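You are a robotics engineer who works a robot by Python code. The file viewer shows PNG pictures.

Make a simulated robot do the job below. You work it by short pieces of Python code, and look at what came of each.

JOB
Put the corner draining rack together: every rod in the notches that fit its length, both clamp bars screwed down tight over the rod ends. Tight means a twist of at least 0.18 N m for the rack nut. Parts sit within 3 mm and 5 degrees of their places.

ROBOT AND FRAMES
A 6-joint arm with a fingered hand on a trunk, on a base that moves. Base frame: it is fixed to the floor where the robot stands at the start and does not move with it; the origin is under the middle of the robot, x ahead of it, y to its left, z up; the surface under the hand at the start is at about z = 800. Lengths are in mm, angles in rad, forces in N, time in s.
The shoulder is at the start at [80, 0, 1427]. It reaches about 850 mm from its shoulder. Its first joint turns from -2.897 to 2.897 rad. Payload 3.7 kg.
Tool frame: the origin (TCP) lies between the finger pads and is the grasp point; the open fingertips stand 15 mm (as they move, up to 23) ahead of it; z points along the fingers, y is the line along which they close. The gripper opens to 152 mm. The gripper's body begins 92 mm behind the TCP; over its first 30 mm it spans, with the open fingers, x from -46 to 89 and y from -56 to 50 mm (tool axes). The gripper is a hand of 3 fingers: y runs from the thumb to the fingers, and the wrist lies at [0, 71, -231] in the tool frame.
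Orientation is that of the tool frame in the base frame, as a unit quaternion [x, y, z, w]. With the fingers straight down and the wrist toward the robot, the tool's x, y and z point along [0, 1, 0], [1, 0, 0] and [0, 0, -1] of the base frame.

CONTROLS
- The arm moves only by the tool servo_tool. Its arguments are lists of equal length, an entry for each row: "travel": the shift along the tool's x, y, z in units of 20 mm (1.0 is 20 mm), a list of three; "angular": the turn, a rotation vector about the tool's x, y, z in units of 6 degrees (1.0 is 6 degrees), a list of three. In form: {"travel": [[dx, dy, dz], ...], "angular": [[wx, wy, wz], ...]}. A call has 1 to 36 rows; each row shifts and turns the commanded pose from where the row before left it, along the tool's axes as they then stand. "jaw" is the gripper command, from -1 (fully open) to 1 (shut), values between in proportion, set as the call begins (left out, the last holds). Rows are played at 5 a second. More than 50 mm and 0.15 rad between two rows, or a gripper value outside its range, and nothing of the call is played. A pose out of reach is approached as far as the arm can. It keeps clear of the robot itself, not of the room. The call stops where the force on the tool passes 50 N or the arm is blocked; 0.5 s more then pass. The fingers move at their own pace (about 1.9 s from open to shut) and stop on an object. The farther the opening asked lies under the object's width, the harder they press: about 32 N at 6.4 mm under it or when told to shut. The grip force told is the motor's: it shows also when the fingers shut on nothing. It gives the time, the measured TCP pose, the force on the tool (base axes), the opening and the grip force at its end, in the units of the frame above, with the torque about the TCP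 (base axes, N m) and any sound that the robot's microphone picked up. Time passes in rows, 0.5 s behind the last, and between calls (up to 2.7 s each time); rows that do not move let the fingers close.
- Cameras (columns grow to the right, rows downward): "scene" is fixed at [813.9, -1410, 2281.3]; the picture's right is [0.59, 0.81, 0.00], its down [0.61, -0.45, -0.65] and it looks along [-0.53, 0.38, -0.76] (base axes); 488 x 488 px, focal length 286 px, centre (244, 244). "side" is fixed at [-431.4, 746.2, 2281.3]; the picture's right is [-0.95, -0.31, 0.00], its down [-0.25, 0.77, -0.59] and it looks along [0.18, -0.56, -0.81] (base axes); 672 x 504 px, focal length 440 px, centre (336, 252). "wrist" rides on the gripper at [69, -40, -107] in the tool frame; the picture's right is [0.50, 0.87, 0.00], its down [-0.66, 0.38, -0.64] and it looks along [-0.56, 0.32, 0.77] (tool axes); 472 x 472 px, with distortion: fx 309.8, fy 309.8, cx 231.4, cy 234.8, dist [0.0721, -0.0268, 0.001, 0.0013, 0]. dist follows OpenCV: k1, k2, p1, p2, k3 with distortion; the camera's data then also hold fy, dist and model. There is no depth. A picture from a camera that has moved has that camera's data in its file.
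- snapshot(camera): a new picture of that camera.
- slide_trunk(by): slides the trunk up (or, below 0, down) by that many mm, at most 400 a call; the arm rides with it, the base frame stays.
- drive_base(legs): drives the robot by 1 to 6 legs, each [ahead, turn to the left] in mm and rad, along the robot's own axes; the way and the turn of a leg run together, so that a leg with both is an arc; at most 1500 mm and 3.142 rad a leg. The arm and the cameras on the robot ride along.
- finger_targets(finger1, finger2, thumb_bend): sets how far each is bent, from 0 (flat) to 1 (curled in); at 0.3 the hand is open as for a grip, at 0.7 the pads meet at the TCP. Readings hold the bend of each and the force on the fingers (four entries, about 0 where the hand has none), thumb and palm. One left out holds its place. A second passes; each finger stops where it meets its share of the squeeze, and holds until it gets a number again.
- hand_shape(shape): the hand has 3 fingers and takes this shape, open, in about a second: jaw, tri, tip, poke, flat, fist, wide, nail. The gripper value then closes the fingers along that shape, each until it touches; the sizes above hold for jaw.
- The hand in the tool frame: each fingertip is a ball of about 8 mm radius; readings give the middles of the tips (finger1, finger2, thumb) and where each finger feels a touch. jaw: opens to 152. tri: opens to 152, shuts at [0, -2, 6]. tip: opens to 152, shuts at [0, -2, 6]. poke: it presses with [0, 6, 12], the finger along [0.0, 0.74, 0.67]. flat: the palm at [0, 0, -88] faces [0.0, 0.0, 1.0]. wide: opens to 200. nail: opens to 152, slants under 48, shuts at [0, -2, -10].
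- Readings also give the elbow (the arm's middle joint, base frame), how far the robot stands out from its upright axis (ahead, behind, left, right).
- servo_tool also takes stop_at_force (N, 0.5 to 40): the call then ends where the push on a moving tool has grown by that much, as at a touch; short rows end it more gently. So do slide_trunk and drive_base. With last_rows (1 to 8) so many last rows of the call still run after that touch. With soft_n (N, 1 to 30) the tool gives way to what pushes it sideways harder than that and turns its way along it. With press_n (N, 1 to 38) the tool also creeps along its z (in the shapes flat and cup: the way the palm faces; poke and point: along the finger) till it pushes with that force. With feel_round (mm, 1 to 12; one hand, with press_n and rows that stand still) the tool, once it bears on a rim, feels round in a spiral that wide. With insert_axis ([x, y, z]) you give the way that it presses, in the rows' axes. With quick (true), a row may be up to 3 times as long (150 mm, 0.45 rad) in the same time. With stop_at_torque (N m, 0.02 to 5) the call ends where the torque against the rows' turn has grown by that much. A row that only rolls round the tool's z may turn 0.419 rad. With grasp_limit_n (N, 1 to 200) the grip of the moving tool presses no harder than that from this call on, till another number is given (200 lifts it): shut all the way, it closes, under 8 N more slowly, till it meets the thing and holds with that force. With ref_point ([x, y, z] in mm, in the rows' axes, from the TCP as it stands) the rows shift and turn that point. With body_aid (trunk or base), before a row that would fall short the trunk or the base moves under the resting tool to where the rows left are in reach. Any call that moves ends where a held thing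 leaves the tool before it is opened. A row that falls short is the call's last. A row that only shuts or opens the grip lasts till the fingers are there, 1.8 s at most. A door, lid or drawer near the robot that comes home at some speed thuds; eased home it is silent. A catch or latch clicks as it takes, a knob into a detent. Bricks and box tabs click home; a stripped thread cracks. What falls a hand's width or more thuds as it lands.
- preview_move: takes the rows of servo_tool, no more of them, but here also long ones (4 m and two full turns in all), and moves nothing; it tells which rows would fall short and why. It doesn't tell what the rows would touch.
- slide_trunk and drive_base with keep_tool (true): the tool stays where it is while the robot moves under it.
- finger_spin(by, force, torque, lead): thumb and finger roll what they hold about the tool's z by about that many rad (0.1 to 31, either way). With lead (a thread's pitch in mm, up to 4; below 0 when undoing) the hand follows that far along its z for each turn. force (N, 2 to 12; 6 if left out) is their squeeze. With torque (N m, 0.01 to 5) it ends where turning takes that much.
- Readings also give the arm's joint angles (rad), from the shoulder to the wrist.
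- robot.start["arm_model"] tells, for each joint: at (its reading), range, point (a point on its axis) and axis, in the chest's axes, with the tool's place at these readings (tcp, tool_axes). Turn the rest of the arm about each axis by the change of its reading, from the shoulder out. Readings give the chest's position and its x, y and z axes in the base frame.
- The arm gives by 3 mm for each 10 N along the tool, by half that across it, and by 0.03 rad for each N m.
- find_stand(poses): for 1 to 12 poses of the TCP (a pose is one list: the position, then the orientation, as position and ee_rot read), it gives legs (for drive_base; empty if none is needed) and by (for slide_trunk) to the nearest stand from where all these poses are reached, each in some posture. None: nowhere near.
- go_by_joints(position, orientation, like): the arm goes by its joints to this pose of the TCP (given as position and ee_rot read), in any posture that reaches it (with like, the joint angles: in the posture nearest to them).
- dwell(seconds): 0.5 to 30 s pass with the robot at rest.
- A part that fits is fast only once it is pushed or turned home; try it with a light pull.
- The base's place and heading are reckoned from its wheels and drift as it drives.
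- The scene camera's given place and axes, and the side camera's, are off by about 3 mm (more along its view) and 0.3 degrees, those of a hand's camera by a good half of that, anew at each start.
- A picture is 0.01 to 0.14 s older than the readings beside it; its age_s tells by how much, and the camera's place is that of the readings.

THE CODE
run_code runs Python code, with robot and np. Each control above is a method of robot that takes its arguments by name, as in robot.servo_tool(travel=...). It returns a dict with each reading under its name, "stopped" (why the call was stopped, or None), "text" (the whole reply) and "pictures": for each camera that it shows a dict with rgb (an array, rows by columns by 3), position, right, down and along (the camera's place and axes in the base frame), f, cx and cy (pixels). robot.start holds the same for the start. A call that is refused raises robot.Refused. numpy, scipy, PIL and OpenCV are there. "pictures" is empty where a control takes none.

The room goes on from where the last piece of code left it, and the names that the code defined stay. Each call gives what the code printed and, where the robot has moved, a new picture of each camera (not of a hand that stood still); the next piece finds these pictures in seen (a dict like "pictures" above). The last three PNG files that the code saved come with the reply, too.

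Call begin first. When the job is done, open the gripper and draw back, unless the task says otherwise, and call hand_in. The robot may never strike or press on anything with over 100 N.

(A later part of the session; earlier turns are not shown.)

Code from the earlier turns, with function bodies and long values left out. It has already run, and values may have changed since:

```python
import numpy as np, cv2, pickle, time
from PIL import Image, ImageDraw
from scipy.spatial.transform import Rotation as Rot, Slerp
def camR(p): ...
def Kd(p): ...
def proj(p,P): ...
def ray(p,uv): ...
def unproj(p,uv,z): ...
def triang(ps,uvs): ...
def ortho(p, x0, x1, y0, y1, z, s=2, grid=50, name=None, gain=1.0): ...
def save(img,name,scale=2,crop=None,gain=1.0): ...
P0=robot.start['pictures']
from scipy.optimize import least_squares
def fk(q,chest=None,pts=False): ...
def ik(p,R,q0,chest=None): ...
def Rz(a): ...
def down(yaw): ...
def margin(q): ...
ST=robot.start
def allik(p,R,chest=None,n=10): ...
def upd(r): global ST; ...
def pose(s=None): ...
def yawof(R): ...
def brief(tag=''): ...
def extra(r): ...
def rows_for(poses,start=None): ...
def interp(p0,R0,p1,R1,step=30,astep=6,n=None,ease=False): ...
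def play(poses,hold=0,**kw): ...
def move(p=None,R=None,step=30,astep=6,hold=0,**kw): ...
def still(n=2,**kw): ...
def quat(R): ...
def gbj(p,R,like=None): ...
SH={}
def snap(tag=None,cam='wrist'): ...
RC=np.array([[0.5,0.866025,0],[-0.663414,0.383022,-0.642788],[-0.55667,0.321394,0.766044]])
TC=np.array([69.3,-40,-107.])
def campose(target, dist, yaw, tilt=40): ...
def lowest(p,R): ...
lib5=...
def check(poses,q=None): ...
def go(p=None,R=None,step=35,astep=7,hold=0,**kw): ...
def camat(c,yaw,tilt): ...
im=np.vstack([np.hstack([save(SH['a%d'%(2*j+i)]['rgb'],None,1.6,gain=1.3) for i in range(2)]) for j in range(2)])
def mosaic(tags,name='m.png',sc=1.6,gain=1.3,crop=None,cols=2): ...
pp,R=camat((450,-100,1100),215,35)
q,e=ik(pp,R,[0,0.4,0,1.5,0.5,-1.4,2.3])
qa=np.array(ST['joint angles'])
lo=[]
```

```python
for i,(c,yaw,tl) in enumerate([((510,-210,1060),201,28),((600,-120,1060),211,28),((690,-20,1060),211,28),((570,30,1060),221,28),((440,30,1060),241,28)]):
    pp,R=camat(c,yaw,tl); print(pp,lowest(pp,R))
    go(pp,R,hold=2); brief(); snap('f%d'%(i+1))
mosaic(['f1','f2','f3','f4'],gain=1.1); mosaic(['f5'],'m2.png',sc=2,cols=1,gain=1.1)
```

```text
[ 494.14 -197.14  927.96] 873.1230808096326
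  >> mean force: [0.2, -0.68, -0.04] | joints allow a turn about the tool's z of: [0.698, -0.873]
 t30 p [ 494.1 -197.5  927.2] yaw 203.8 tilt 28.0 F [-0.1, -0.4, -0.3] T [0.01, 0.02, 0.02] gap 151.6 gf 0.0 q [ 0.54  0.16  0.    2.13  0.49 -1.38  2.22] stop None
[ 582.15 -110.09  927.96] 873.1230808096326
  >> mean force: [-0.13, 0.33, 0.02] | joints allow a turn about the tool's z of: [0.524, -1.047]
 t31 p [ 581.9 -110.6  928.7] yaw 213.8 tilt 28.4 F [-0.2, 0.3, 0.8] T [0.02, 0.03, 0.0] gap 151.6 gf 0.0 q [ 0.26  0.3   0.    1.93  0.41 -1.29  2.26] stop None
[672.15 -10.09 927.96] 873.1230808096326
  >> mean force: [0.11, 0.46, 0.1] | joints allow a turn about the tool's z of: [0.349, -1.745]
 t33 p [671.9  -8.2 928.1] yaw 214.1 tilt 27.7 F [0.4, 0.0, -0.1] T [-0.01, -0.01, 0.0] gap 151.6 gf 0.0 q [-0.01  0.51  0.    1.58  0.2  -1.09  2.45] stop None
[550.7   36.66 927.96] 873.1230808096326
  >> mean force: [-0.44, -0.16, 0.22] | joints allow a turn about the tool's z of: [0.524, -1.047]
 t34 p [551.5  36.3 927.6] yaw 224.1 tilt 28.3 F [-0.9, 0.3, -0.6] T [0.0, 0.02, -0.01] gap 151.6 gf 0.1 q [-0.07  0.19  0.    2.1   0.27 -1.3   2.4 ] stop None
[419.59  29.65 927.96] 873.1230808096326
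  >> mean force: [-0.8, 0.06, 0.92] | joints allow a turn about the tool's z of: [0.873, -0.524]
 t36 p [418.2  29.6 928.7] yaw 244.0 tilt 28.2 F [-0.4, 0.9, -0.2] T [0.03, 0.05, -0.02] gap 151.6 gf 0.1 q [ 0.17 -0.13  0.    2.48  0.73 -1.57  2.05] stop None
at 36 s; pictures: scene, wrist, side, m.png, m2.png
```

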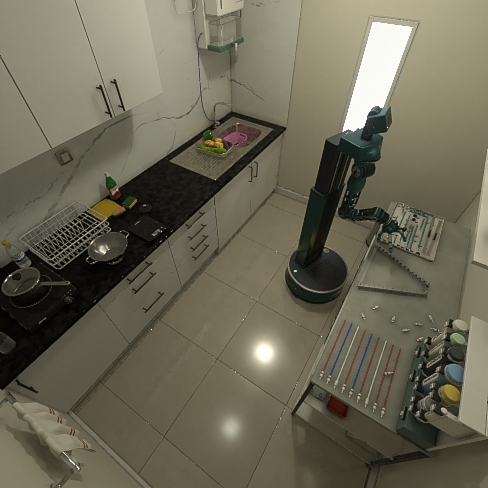

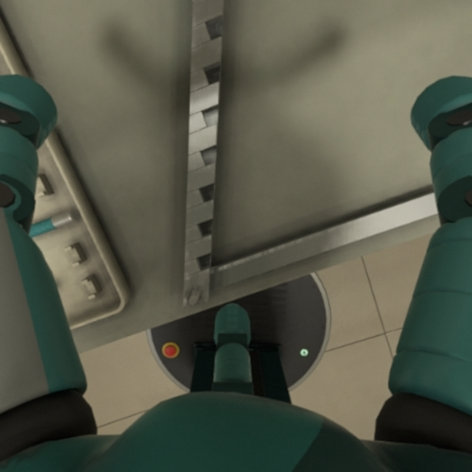

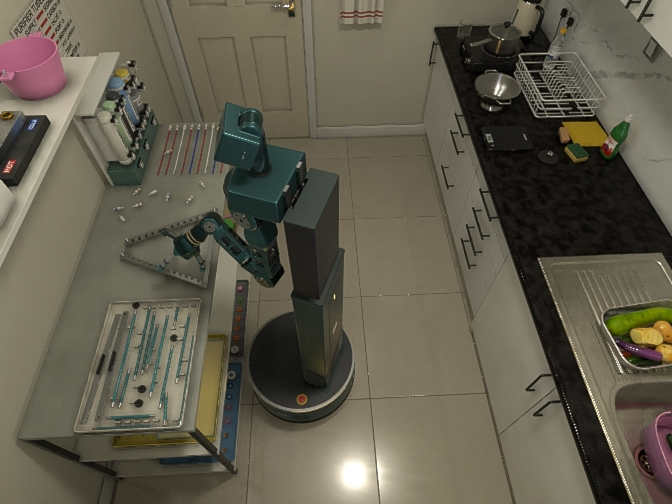

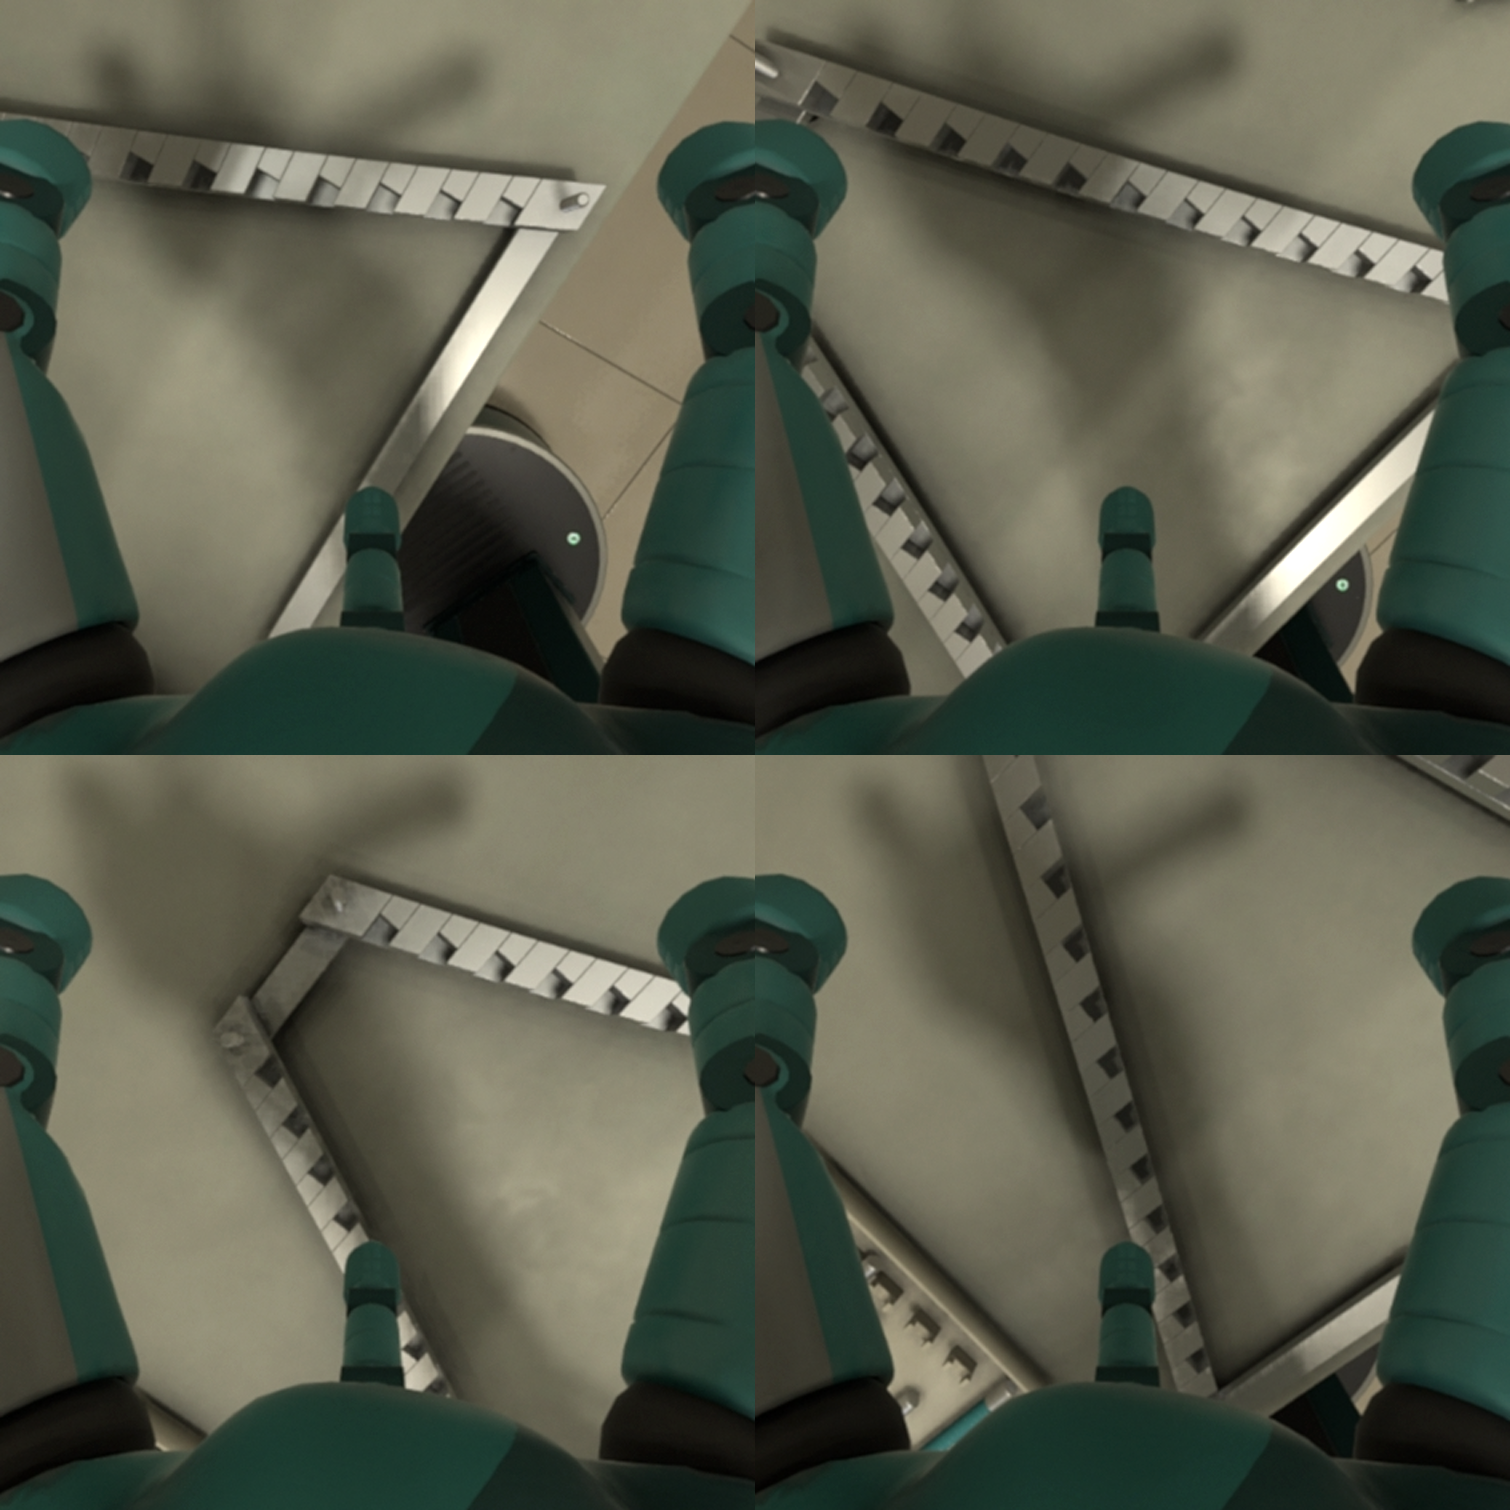

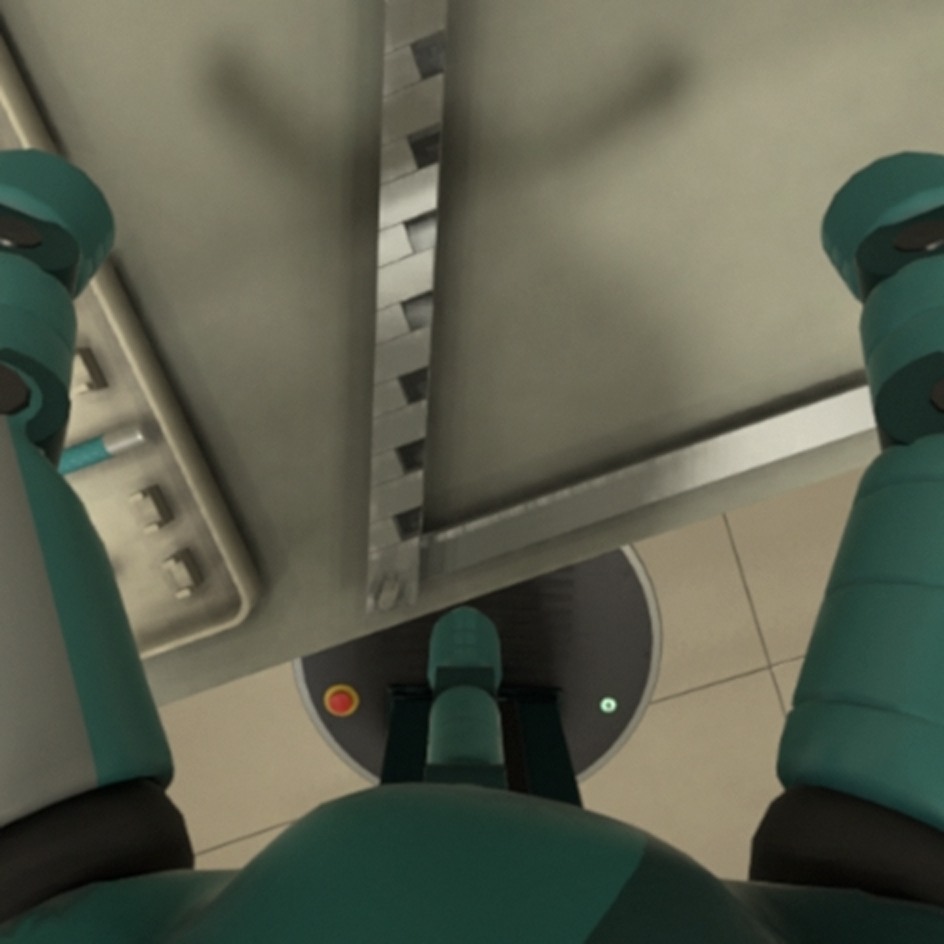

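```python
pickle.dump(SH,open('SH.pkl','wb'))
# rough correspondences
print(triang([SH['f1'],SH['f0']],[(518/1.6,204/1.6),(1022/2.5,180/2.5)]))
print(triang([SH['f2'],SH['f3']],[((838-755)/1.6,96/1.6),(397/1.6,(927-755)/1.6)]))
z=828
a=[ortho(SH[t],440,660,-310,-100,z,3.4,50,gain=1.1) for t in ('f0','f1','f2')]
b=[ortho(SH[t],540,760,-130,80,z,3.4,50,gain=1.1) for t in ('f2','f3','f4')]
Image.fromarray(np.vstack([np.hstack(a[:2]),np.hstack([a[2],b[0]])])).save('m.png')
c=[ortho(SH[t],300,740,-10,95,z,3.4,50,gain=1.3) for t in ('f4','f5')]
Image.fromarray(np.vstack([np.hstack(b[1:])]+c)).save('m2.png')
```

```text
(array([ 490.06, -279.09,  824.27]), [array([-0.05, -0.02]), array([0.04, 0.02])])
(array([721.14, -48.31, 822.64]), [array([0.  , 1.02]), array([ 0.22, -0.93])])
at 36 s; pictures: m.png, m2.png
```

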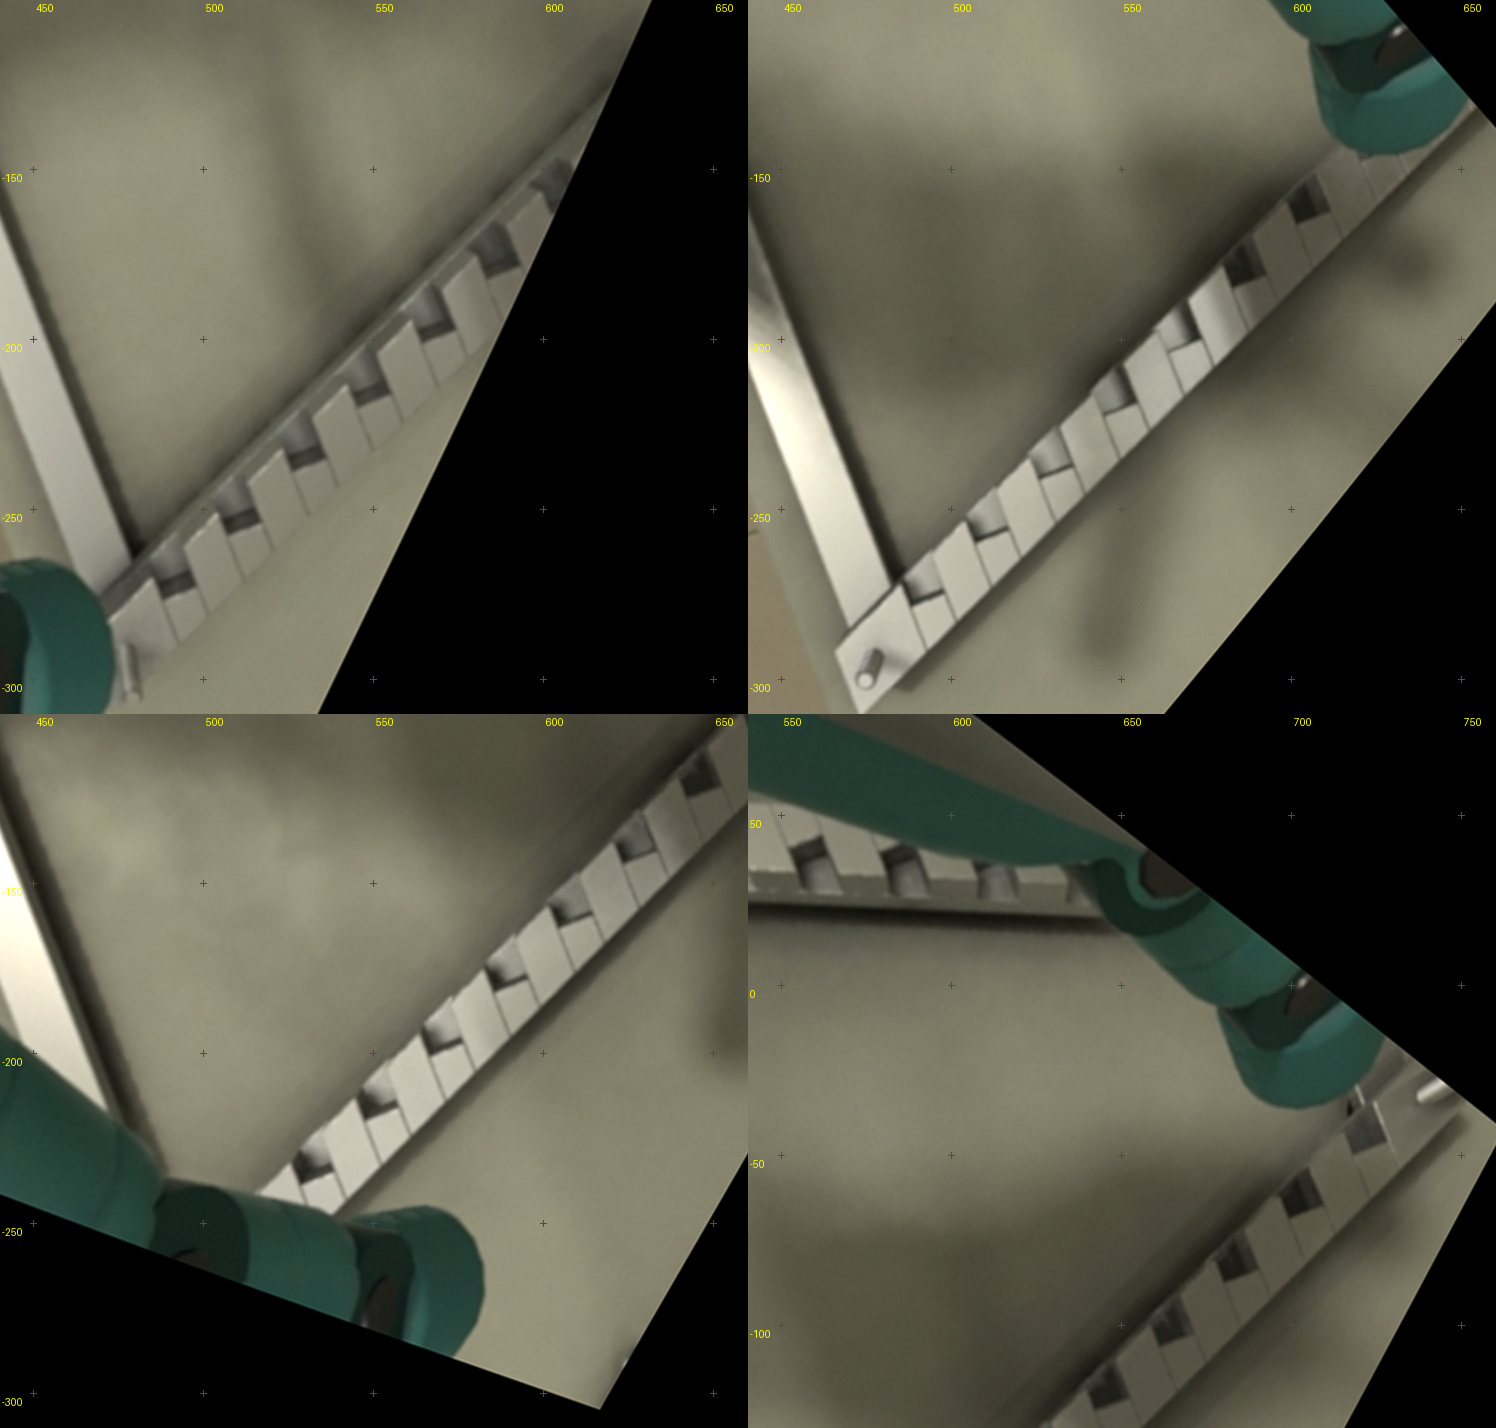

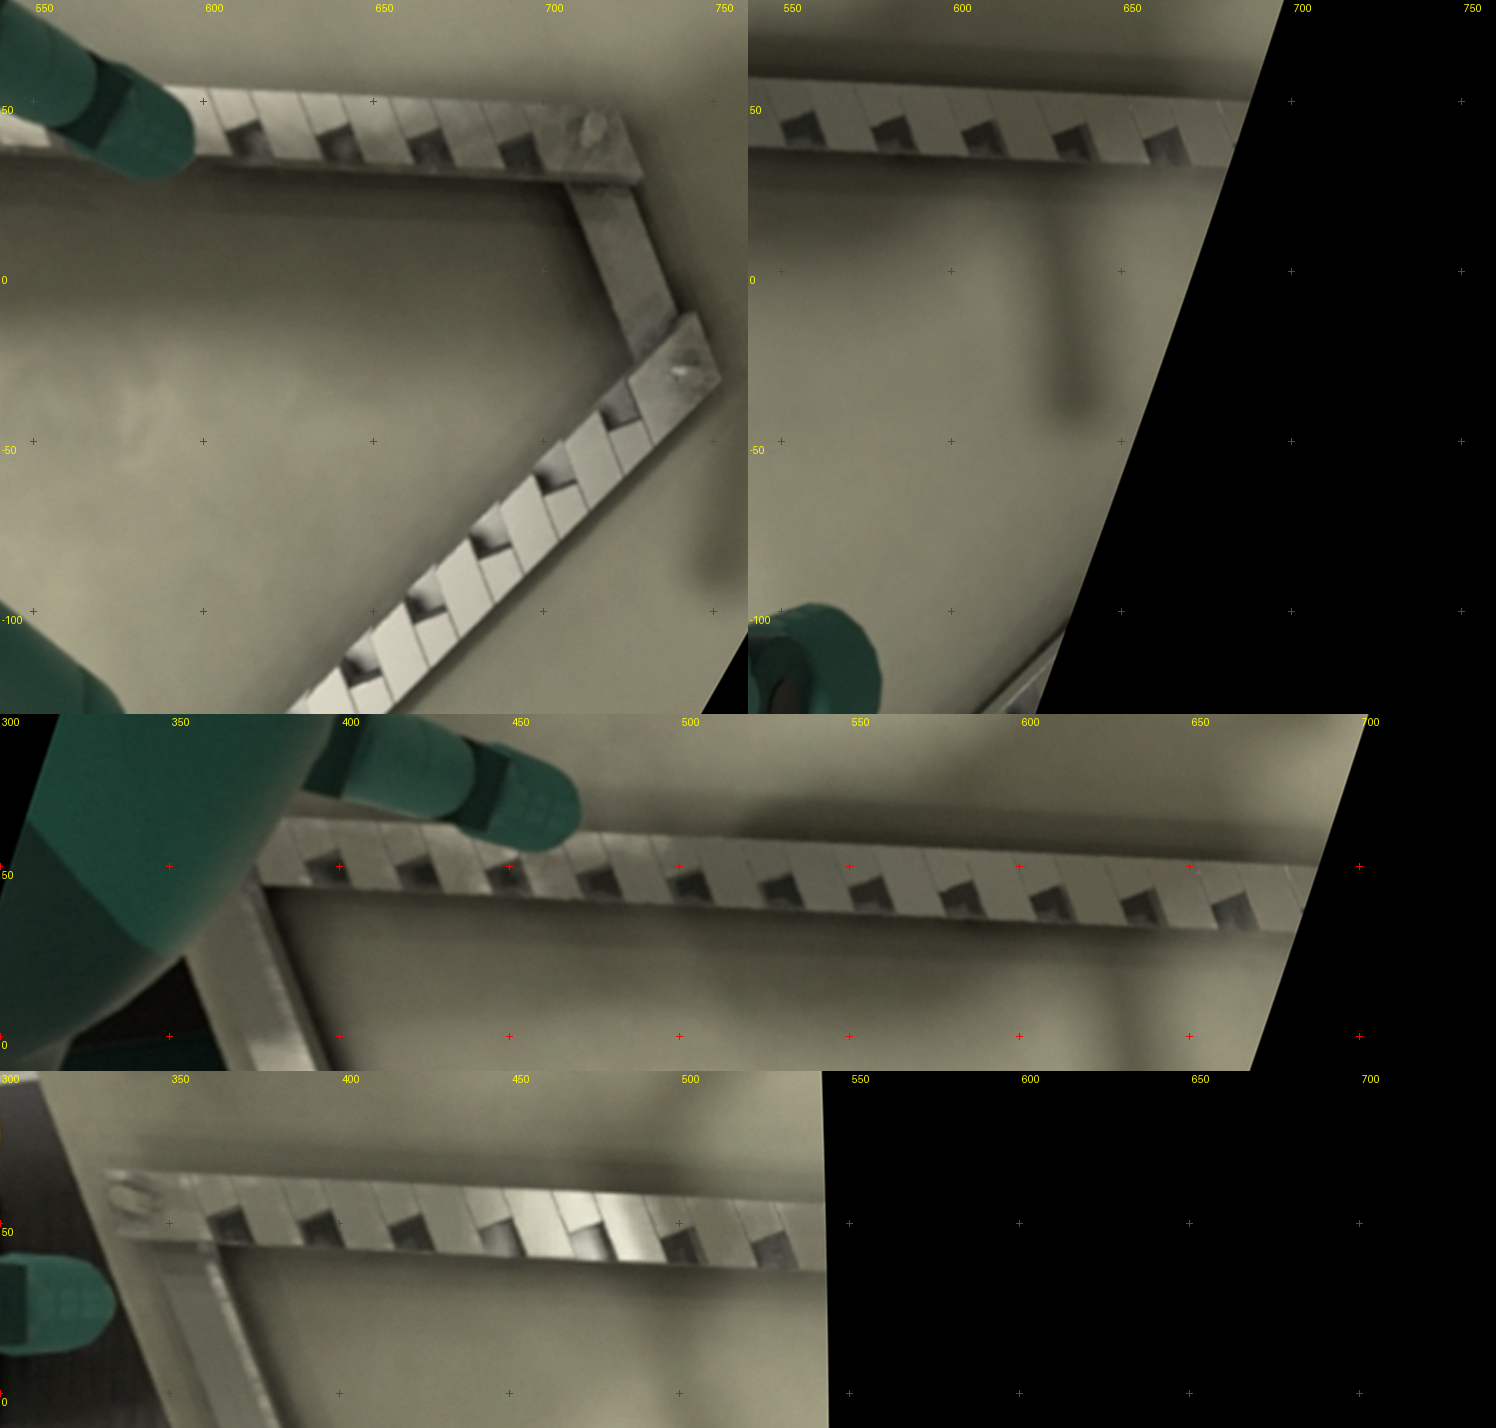

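```python
for t,p in SH.items():
    tp,R=p['tcp']; fp,fR=fk(p['q'])
    Rc=camR(p); Rt=Rc.T@RC  # tool R from the camera
    tc=p['position']-Rt@TC
    print(t,'cam-tcp',tc-tp,np.degrees(Rot.from_matrix(Rt@R.T).as_rotvec()),'| fk-tcp',fp-tp,np.degrees(Rot.from_matrix(fR@R.T).as_rotvec()),'| fk-cam',fp-tc,np.degrees(Rot.from_matrix(fR@Rt.T).as_rotvec()))
for i in range(4):
    r=still(2); p=r['pictures']; print(r['position'],r['ee_rot'],r['joint angles'],r['chest position'],list(p.keys()),p['wrist']['position'] if 'wrist' in p else None)
print(r['text'])
```

```text
t0 cam-tcp [-0.69 -0.59  0.72] [ 0.07 -0.15 -0.17] | fk-tcp [ 0.69 -0.88  0.06] [-0.05 -0.07 -0.1 ] | fk-cam [ 1.37 -0.29 -0.66] [-0.11  0.08  0.07]
a0 cam-tcp [-0.01 -1.28 -0.38] [-0.01  0.08 -0.03] | fk-tcp [ 1.46 -1.64 -0.72] [-0.07  0.07 -0.  ] | fk-cam [ 1.46 -0.36 -0.35] [-0.06 -0.01  0.02]
a1 cam-tcp [ 0.15  1.28 -1.53] [-0.    0.03 -0.01] | fk-tcp [ 2.16 -0.17 -0.21] [-0.17  0.    0.06] | fk-cam [ 2.02 -1.45  1.32] [-0.17 -0.02  0.07]
a2 cam-tcp [-0.02 -1.93 -0.26] [0.09 0.09 0.02] | fk-tcp [ 0.83 -2.57  1.23] [ 0.11  0.03 -0.01] | fk-cam [ 0.85 -0.65  1.48] [ 0.02 -0.05 -0.03]
a3 cam-tcp [ 0.02  0.8  -1.43] [ 0.22 -0.05 -0.05] | fk-tcp [ 1.07 -1.07 -0.48] [ 0.1   0.02 -0.05] | fk-cam [ 1.05 -1.87  0.94] [-0.12  0.07  0.  ]
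a4 cam-tcp [ 0.55 -0.18 -0.45] [-0.01  0.28  0.01] | fk-tcp [ 1.79 -0.52 -0.34] [-0.04  0.05 -0.02] | fk-cam [ 1.24 -0.33  0.11] [-0.03 -0.23 -0.03]
a5 cam-tcp [-0.13  0.52 -1.13] [ 0.08  0.09 -0.05] | fk-tcp [ 1.79 -0.77  0.12] [ 0.12  0.01 -0.02] | fk-cam [ 1.93 -1.29  1.25] [ 0.04 -0.08  0.03]
a6 cam-tcp [-0.35 -0.82 -0.72] [-0.01  0.03  0.04] | fk-tcp [ 0.76 -1.3  -0.61] [-0.05  0.01 -0.01] | fk-cam [ 1.1  -0.48  0.11] [-0.04 -0.02 -0.05]
a7 cam-tcp [-0.83  0.61 -0.53] [-0.1   0.12  0.  ] | fk-tcp [ 0.68 -0.86 -0.32] [-0.14  0.1   0.  ] | fk-cam [ 1.5  -1.46  0.21] [-0.05 -0.03  0.  ]
f0 cam-tcp [ 0.56  0.07 -1.23] [-0.04  0.1   0.08] | fk-tcp [ 0.79 -0.94 -0.51] [ 0.01 -0.05  0.06] | fk-cam [ 0.23 -1.02  0.72] [ 0.05 -0.15 -0.03]
f1 cam-tcp [-0.79 -0.85 -1.7 ] [0.02 0.06 0.09] | fk-tcp [ 0.35 -0.53 -0.3 ] [ 0.02 -0.05  0.12] | fk-cam [1.14 0.32 1.4 ] [ 0.   -0.11  0.03]
f2 cam-tcp [ 0.2   0.25 -0.5 ] [0.04 0.21 0.15] | fk-tcp [ 0.45 -0.71 -0.06] [ 0.04  0.09 -0.01] | fk-cam [ 0.24 -0.96  0.43] [ 0.   -0.12 -0.16]
f3 cam-tcp [-0.01  0.35  0.11] [ 0.03  0.05 -0.03] | fk-tcp [ 1.93 -0.9   0.42] [-0.04 -0.09 -0.04] | fk-cam [ 1.95 -1.25  0.31] [-0.07 -0.14 -0.  ]
f4 cam-tcp [-0.95 -0.35 -0.68] [0.04 0.14 0.05] | fk-tcp [ 0.33 -0.91  0.1 ] [0.07 0.05 0.07] | fk-cam [ 1.28 -0.57  0.78] [ 0.03 -0.1   0.01]
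f5 cam-tcp [-0.18 -0.56 -1.63] [-0.    0.2   0.04] | fk-tcp [ 0.43 -0.46 -1.13] [0.05 0.15 0.16] | fk-cam [0.61 0.09 0.5 ] [ 0.06 -0.04  0.12]
  >> mean force: [0.12, -0.05, 0.18] | joints allow a turn about the tool's z of: [0.873, -0.524]
[417.9, 29.5, 928.8] [0.939, -0.243, 0.234, -0.063] [0.166, -0.126, 0.0, 2.48, 0.724, -1.566, 2.054] [0.3, -0.2, 1298.4] [] None
  >> mean force: [-0.04, 0.37, -0.07] | joints allow a turn about the tool's z of: [0.873, -0.524]
[417.7, 29.4, 929.0] [0.939, -0.243, 0.235, -0.063] [0.166, -0.126, 0.0, 2.48, 0.724, -1.566, 2.054] [-0.0, -0.2, 1298.4] [] None
  >> mean force: [0.03, -0.13, -0.46] | joints allow a turn about the tool's z of: [0.873, -0.524]
[417.7, 29.4, 928.9] [0.939, -0.243, 0.235, -0.063] [0.166, -0.126, 0.0, 2.48, 0.724, -1.566, 2.054] [-0.0, -0.2, 1298.4] [] None
  >> mean force: [-0.21, 0.05, 0.02] | joints allow a turn about the tool's z of: [0.873, -0.524]
[417.7, 29.4, 928.9] [0.939, -0.243, 0.235, -0.063] [0.166, -0.126, 0.0, 2.48, 0.724, -1.566, 2.054] [-0.0, -0.2, 1298.4] [] None
clock: 37.5
position: [417.7, 29.4, 928.9]
ee_rot: [0.939, -0.243, 0.235, -0.063]
force: [-0.1, 0.5, 0.4]
mean force: [-0.21, 0.05, 0.02]
ft_torque: [-0.02, 0.01, 0.03]
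finger_gap: 151.6
finger_force: 0.2
shape: jaw
bend: [0.3, 0.3, 0.3]
finger forces: [0.0, 0.1, 0.0, 0.0, 0.0, 0.0]
fingertips: [[73.4, 42.1, 6.0], [-73.2, 42.2, 6.0], [-0.3, -84.0, 5.6]]
joint angles: [0.166, -0.126, 0.0, 2.48, 0.724, -1.566, 2.054]
elbow: [71.9, 1.1, 957.8]
joints allow a turn about the tool's z of: [0.873, -0.524]
trunk travel left (down, up): [-658.0, 182.0]
robot x, y, heading: [0.2, -1.6, -0.002]
stands out: [473.0, 268.0, 304.0, 304.0]
chest position: [-0.0, -0.2, 1298.4]
chest axes: [[1.0, 0.0, 0.0], [0.0, 1.0, 0.0], [0.0, 0.0, 1.0]]
at 38 s; pictures: scene, wrist, side
```

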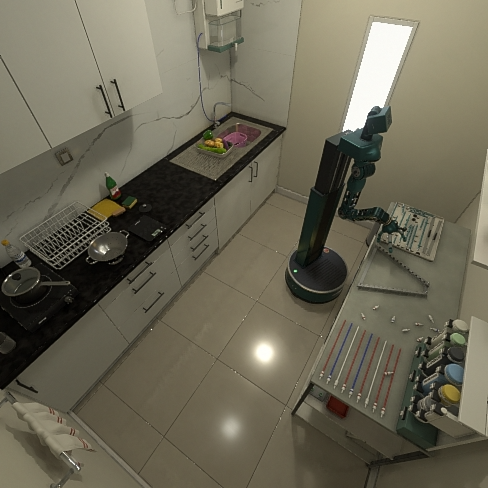

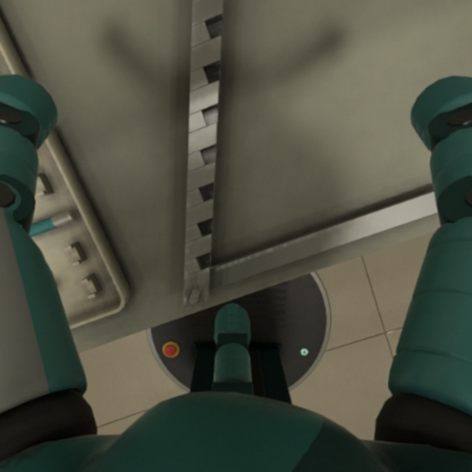

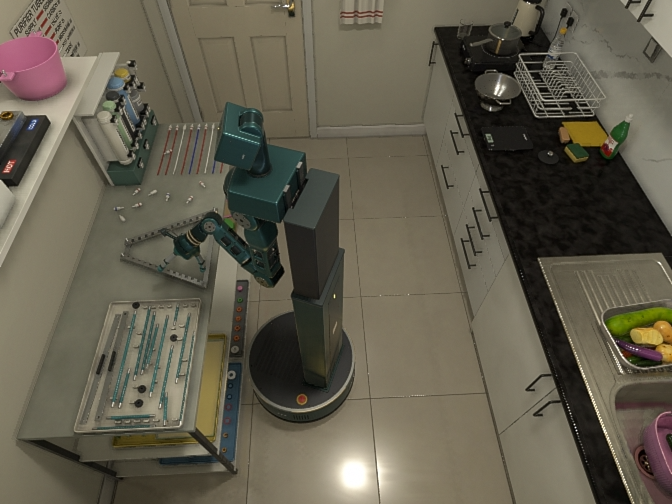

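```python
st=np.stack([SH[t]['rgb'].astype(float) for t in SH])
teal=(st[...,1]-st[...,0])/(st[...,1]+st[...,0]+10)
MASK=np.zeros((472,472),np.uint8)
cv2.fillPoly(MASK,[np.array([(0,70),(35,72),(62,110),(44,150),(42,230),(75,280),(92,385),(100,432),(120,432),(160,398),(210,388),(210,310),(232,298),(254,310),(256,390),(320,408),(372,436),(384,385),(395,310),(432,215),(426,150),(406,115),(425,78),(472,70),(472,472),(0,472)])],255)
def stitch(tags,x0,x1,y0,y1,z,s,name,gain=1.3,grid=50):
    xs=x0+(np.arange(int((x1-x0)*s))+.5)/s; ys=y1-(np.arange(int((y1-y0)*s))+.5)/s
    X,Y=np.meshgrid(xs,ys); best=np.full(X.shape,1e9); out=np.zeros(X.shape+(3,),np.uint8)
    for t in tags:
        p=SH[t]; uv=np.nan_to_num(proj(p,np.stack([X,Y,np.full_like(X,z)],-1)),nan=-10).astype(np.float32)
        im=cv2.remap(p['rgb'],uv[...,0],uv[...,1],cv2.INTER_CUBIC)
        ok=cv2.remap(255-p.get('mask',MASK),uv[...,0],uv[...,1],cv2.INTER_NEAREST)>0
        d=np.hypot(X-p['position'][0],Y-p['position'][1]); d[~ok]=1e9
        m=d<best; out[m]=im[m]; best[m]=d[m]
    out=np.clip(out*gain,0,255).astype(np.uint8)
    I=Image.fromarray(out); D=ImageDraw.Draw(I)
    if grid:
      for x in np.arange(np.ceil(x0/grid)*grid,x1,grid):
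        D.text(((x-x0)*s+2,2),'%d'%x,fill=(255,255,0))
        for y in np.arange(np.ceil(y0/grid)*grid,y1,grid):
            D.text((2,(y1-y)*s+2),'%d'%y,fill=(255,255,0)); u=(x-x0)*s-.5;v=(y1-y)*s-.5
            D.line([u-3,v,u+3,v],fill=(255,0,0));D.line([u,v-3,u,v+3],fill=(255,0,0))
    I.save(name); return np.array(I)
stitch(['a%d'%i for i in range(8)],140,660,90,690,808,2.5,'m.png');
```

```text
at 38 s; pictures: m.png
```

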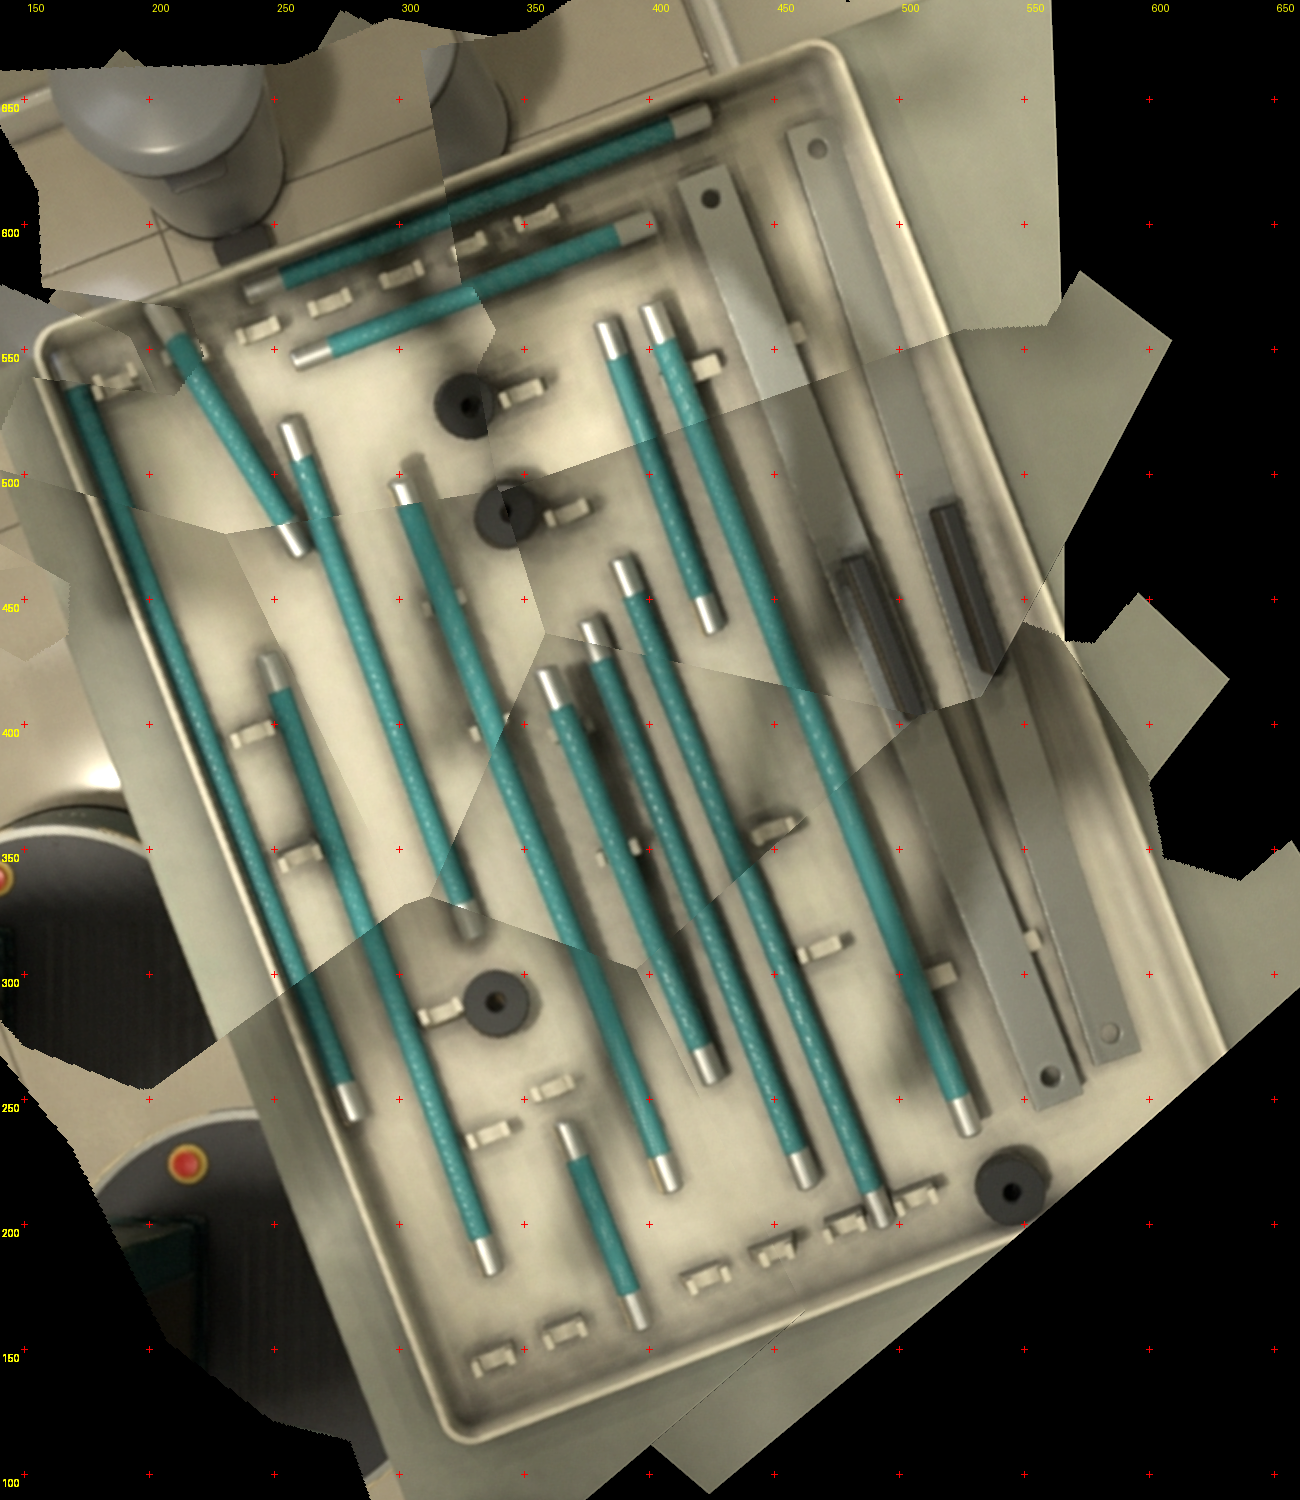

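```python
lib6=r'''
from scipy.ndimage import map_coordinates, gaussian_filter1d
def unit(v): return v/np.linalg.norm(v,axis=-1,keepdims=True)
def tealimg(p):
    if 'teal' not in p:
        a=p['rgb'].astype(float); p['teal']=((a[...,1]+a[...,2])/2-a[...,0])/(a.sum(-1)/3+8)
    return p['teal']
def samp(img,uv,order=1):
    uv=np.nan_to_num(uv,nan=-50)
    return map_coordinates(img,[uv[...,1],uv[...,0]],order=order,mode='constant',cval=np.nan)
def vis(p,uv):
    m=samp(p.get('mask',MASK).astype(float),uv); return np.isfinite(m)&(m<1)
def rod_obs(p,A,B,r=5,win=10,step=8):
    T=tealimg(p); d=unit(B-A); L=np.linalg.norm(B-A); C=np.asarray(p['position'])
    n=unit(np.cross(d,A-C)); m=np.cross(n,d); m*=np.sign(m@(C-A))
    ws=np.arange(-win,win+.01,0.25); lat=[]; ends={}
    for s in np.arange(6,L-5,step):
        uv=proj(p,A+d*(s+np.arange(-3,3.1,1))[:,None,None]+n*ws[None,:,None])
        if not vis(p,uv).all(): continue
        t=samp(T,uv).mean(0); c=len(ws)//2
        k=c-16+np.argmax(gaussian_filter1d(t,8)[c-16:c+17]); top=np.median(t[k-8:k+9])
        if top<0.25: continue
        th=(top-0.08)/2
        i=k
        while i>0 and t[i]>th: i-=1
        j=k
        while j<len(t)-1 and t[j]>th: j+=1
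        if i==0 or j==len(t)-1 or i==k: continue
        a=ws[i]+.25*(th-t[i])/(t[i+1]-t[i]); b=ws[j]-.25*(th-t[j])/(t[j-1]-t[j])
        if not 7<b-a<13: continue
        lat.append((s,(a+b)/2,b-a,proj(p,A+d*s+n*(a+b)/2)))
    for e,(E,sg) in enumerate(((A,-1),(B,1))):
        near=[l for l in lat if abs(l[0]-e*L)<45]
        if not near: continue
        off=np.median([l[1] for l in near]); ss=np.arange(-9,9.01,.25)
        uv=proj(p,E+r*m+n*(off+np.arange(-1.5,1.6,.75))[:,None,None]+sg*d*ss[None,:,None])
        if not vis(p,uv).all(): continue
        t=samp(T,uv).mean(0); hi=t[:8].mean(); lo=t[-8:].mean()
        if hi-lo<0.25: continue
        th=(hi+lo)/2; i=np.argmax(t<th)
        if i==0: continue
        s=ss[i]-.25*(th-t[i])/(t[i-1]-t[i]); ends[e]=proj(p,E+r*m+n*off+sg*d*s)
    return lat,ends
def rod_res(p,A,B,lat_uv,ends,r=5):
    d=unit(B-A); C=np.asarray(p['position']); out=[]
    n=unit(np.cross(d,A-C)); m=np.cross(n,d); m*=np.sign(m@(C-A))
    if len(lat_uv): out.append(ray(p,np.array(lat_uv))@n*p['f']*0.6)
    for e,uv in ends.items():
        E=(A,B)[e]+r*m; u0=proj(p,E); dd=unit(proj(p,E+d)-u0); out.append([(uv-u0)@dd])
    return np.concatenate(out) if out else np.zeros(0)
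def fused(p):
    # tool pose fused from the three readings
    tp,R=p['tcp']; Rt=camR(p.get('raw',p)).T@RC; tc=np.asarray(p.get('raw',p)['position'])-Rt@TC
    fp,fR=fk(p['q'],p.get('chest',np.array([0.2,-0.2,1298.6])))
    pos=(tp+tc-np.array([-.15,-.15,-.8])+fp-np.array([1.05,-.95,-.2]))/3
    Rm=Rot.from_matrix(np.array([R,Rot.from_rotvec(np.radians([-.02,-.09,0])).as_matrix()@Rt,fR])).mean().as_matrix()
    return pos,Rm
def withpose(p,pos,R,he):
    q=dict(p); Rc=(R@Rot.from_rotvec(np.radians(he[3:6])).as_matrix()@RC.T).T
    q['position']=pos+R@(TC+he[:3]); q['right'],q['down'],q['along']=Rc; return q
'''
open('lib6.py','w').write(lib6); exec(lib6)
R0={1:[(171.2,535.6),(276.8,256.8)],4:[(252,414),(332,194.8)],11:[(210.4,554.8),(253.6,480.8)],6:[(260.8,506.8),(325.2,328.4)],2:[(303.2,488),(403.6,227.2)],12:[(370.8,226.8),(391.6,172.4)],8:[(364,407.6),(420.4,270.8)],5:[(380.8,426.8),(458.8,229.6)],3:[(393.6,452.4),(488.8,214)],10:[(387.2,547.2),(421.2,451.2)],0:[(405.6,554),(522.8,250)],9:[(271.6,550.8),(386.8,596.8)],7:[(252.8,578),(408.8,639.2)]}
ROD={k:np.array([[*v[0],808],[*v[1],808]],float) for k,v in R0.items()}
for k in (0,2,8): ROD[k][:,2]=814
tags=['a%d'%i for i in range(8)]+['t0']
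for t in tags: tealimg(SH[t])
for it in range(3):
  OBS={}
  for k in range(13):
    ob={t:rod_obs(SH[t],*ROD[k]) for t in tags}; OBS[k]=ob
    def f(x): return np.concatenate([rod_res(SH[t],x[:3],x[3:],[l[3] for l in ob[t][0]],ob[t][1]) for t in tags])
    r=least_squares(f,ROD[k].ravel(),loss='soft_l1',f_scale=0.7); ROD[k]=r.x.reshape(2,3)
    if it==2: print(k,r.x,'L %.1f'%np.linalg.norm(ROD[k][0]-ROD[k][1]),'n',len(r.fun),'rms %.2f'%np.sqrt(np.mean(r.fun**2)),'w %.1f'%np.median([l[2] for t in tags for l in ob[t][0]]),[sum(e in ob[t][1] for t in tags) for e in (0,1)])
```

```text
0 [404.92 552.75 815.21 521.61 253.05 813.05] L 321.6 n 137 rms 0.36 w 9.6 [3, 2]
1 [169.37 533.11 806.79 275.41 256.39 807.22] L 296.3 n 131 rms 0.54 w 9.3 [2, 3]
2 [302.67 485.94 818.58 404.15 228.36 806.01] L 277.1 n 177 rms 0.55 w 9.3 [6, 3]
3 [393.61 450.67 804.22 488.38 214.37 805.84] L 254.6 n 133 rms 0.45 w 9.2 [8, 2]
4 [251.73 412.94 805.11 331.76 195.14 805.71] L 232.0 n 111 rms 0.60 w 9.1 [5, 1]
5 [380.6  425.72 805.73 458.14 229.7  805.42] L 210.8 n 112 rms 0.39 w 9.3 [6, 3]
6 [259.28 506.38 804.19 324.21 328.78 804.46] L 189.1 n 158 rms 0.62 w 9.2 [5, 5]
7 [252.79 578.23 807.62 408.2  638.88 806.65] L 166.8 n 75 rms 0.25 w 9.1 [3, 2]
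8 [366.1  405.81 822.36 419.63 271.53 806.28] L 145.4 n 79 rms 0.46 w 9.6 [6, 3]
9 [271.81 550.48 806.7  386.59 595.8  806.15] L 123.4 n 62 rms 0.30 w 9.2 [3, 3]
10 [386.53 546.02 805.91 421.05 450.79 804.14] L 101.3 n 88 rms 0.56 w 9.5 [4, 6]
11 [212.69 549.91 814.91 253.1  482.36 806.85] L 79.1 n 42 rms 0.46 w 9.4 [2, 5]
12 [371.41 225.76 803.43 391.71 173.28 806.84] L 56.4 n 16 rms 0.15 w 9.1 [2, 2]
at 38 s; pictures: none, as the robot has not moved
```

```python
p=dict(P0['wrist']); p['tcp']=pose(robot.start); p['q']=robot.start['joint angles']; p['chest']=np.array([0.2,-0.2,1427.3]); p['tips']=robot.start['fingertips']; SH['s0']=p
tags=['a%d'%i for i in range(8)]+['t0','s0']
FP={t:fused(SH[t]) for t in tags}
HE=np.zeros(6); DP={t:np.zeros(6) for t in tags}
def cam_of(t,he,dp): return withpose(SH[t],FP[t][0]+dp[:3],Rot.from_rotvec(np.radians(dp[3:])).as_matrix()@FP[t][1],he)
for t in tags: tealimg(SH[t])
from scipy.sparse import lil_matrix
for it in range(2):
    OBS={(k,t):rod_obs(cam_of(t,HE,DP[t]),*ROD[k],r=4.7,step=20) for k in range(13) for t in tags}
    def f(x):
        he=x[:6]; dp=x[6:6+6*len(tags)].reshape(-1,6); rd=x[6+6*len(tags):].reshape(13,2,3); out=[]
        for i,t in enumerate(tags):
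            c=cam_of(t,he,dp[i])
            for k in range(13):
                o=OBS[k,t]
                if o[0]: out.append(rod_res(c,rd[k,0],rd[k,1],[l[3] for l in o[0]],o[1],4.7)/0.25)
        out+= [he[:3]/2,he[3:]/0.25,(dp[:,:3]/0.3).ravel(),(dp[:,3:]/0.05).ravel()]
        return np.concatenate(out)
    x0=np.r_[HE,np.concatenate([DP[t] for t in tags]),np.array([ROD[k] for k in range(13)]).ravel()]
    t0=time.time(); r=least_squares(f,x0,loss='soft_l1',f_scale=1.5,max_nfev=8); x=r.x
    HE=x[:6]; DP={t:x[6+6*i:12+6*i] for i,t in enumerate(tags)}; rd=x[6+6*len(tags):].reshape(13,2,3); ROD={k:rd[k] for k in range(13)}
    cov=np.linalg.inv(r.J.T@r.J) if hasattr(r,'J') else np.linalg.inv(r.jac.T@r.jac)
    print(time.time()-t0,'HE',HE,'sd',np.sqrt(np.diag(cov))[:6],'rms',np.sqrt(np.mean(r.fun**2)))
for t in tags: print(t,DP[t])
for k in range(13): print(k,ROD[k].ravel(),'L %.1f'%np.linalg.norm(ROD[k][0]-ROD[k][1]))
```

```text
27.50723624229431 HE [ 0.29 -0.27  0.47 -0.03 -0.14 -0.11] sd [0.43 0.46 0.86 0.06 0.07 0.07] rms 0.7638281626011624
42.29969501495361 HE [ 1.54 -1.92 -0.55 -0.2  -0.35 -0.18] sd [0.39 0.42 0.77 0.06 0.05 0.07] rms 0.4350870963474395
a0 [ 0.03  0.1  -0.21  0.   -0.    0.02]
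a1 [ 0.11 -0.06 -0.04  0.   -0.01  0.01]
a2 [-0.18 -0.48 -0.03 -0.03  0.02  0.04]
a3 [ 0.07  0.13 -0.09  0.01  0.01 -0.03]
a4 [ 0.22  0.11 -0.28  0.03 -0.04 -0.04]
a5 [ 0.03  0.08  0.02  0.   -0.01 -0.  ]
a6 [-0.52 -0.07 -0.23 -0.01  0.03 -0.04]
a7 [-0.19 -0.21  0.07 -0.01  0.   -0.  ]
t0 [ 1.15 -0.08  0.21  0.02 -0.01 -0.02]
s0 [-0.09  0.3   0.24 -0.    0.    0.06]
0 [404.91 553.29 816.69 521.7  253.96 816.48] L 321.3
1 [168.85 534.12 809.02 276.1  256.46 807.57] L 297.7
2 [302.96 486.31 821.81 404.3  228.65 807.55] L 277.2
3 [393.56 451.45 806.97 488.86 214.51 806.6 ] L 255.4
4 [252.37 413.75 807.25 332.   194.84 806.99] L 233.0
5 [380.75 426.4  807.35 458.4  229.96 806.48] L 211.2
6 [259.13 506.92 807.3  324.65 329.61 806.9 ] L 189.0
7 [252.35 579.58 808.58 407.9  639.69 807.47] L 166.8
8 [366.49 406.23 823.67 419.56 271.94 808.19] L 145.2
9 [271.52 552.11 807.21 386.23 596.39 807.25] L 123.0
10 [386.66 546.52 806.84 420.86 451.66 807.19] L 100.8
11 [212.51 551.14 816.94 252.92 482.92 808.99] L 79.7
12 [371.32 226.33 807.46 392.08 172.83 806.45] L 57.4
at 38 s; pictures: none, as the robot has not moved
```

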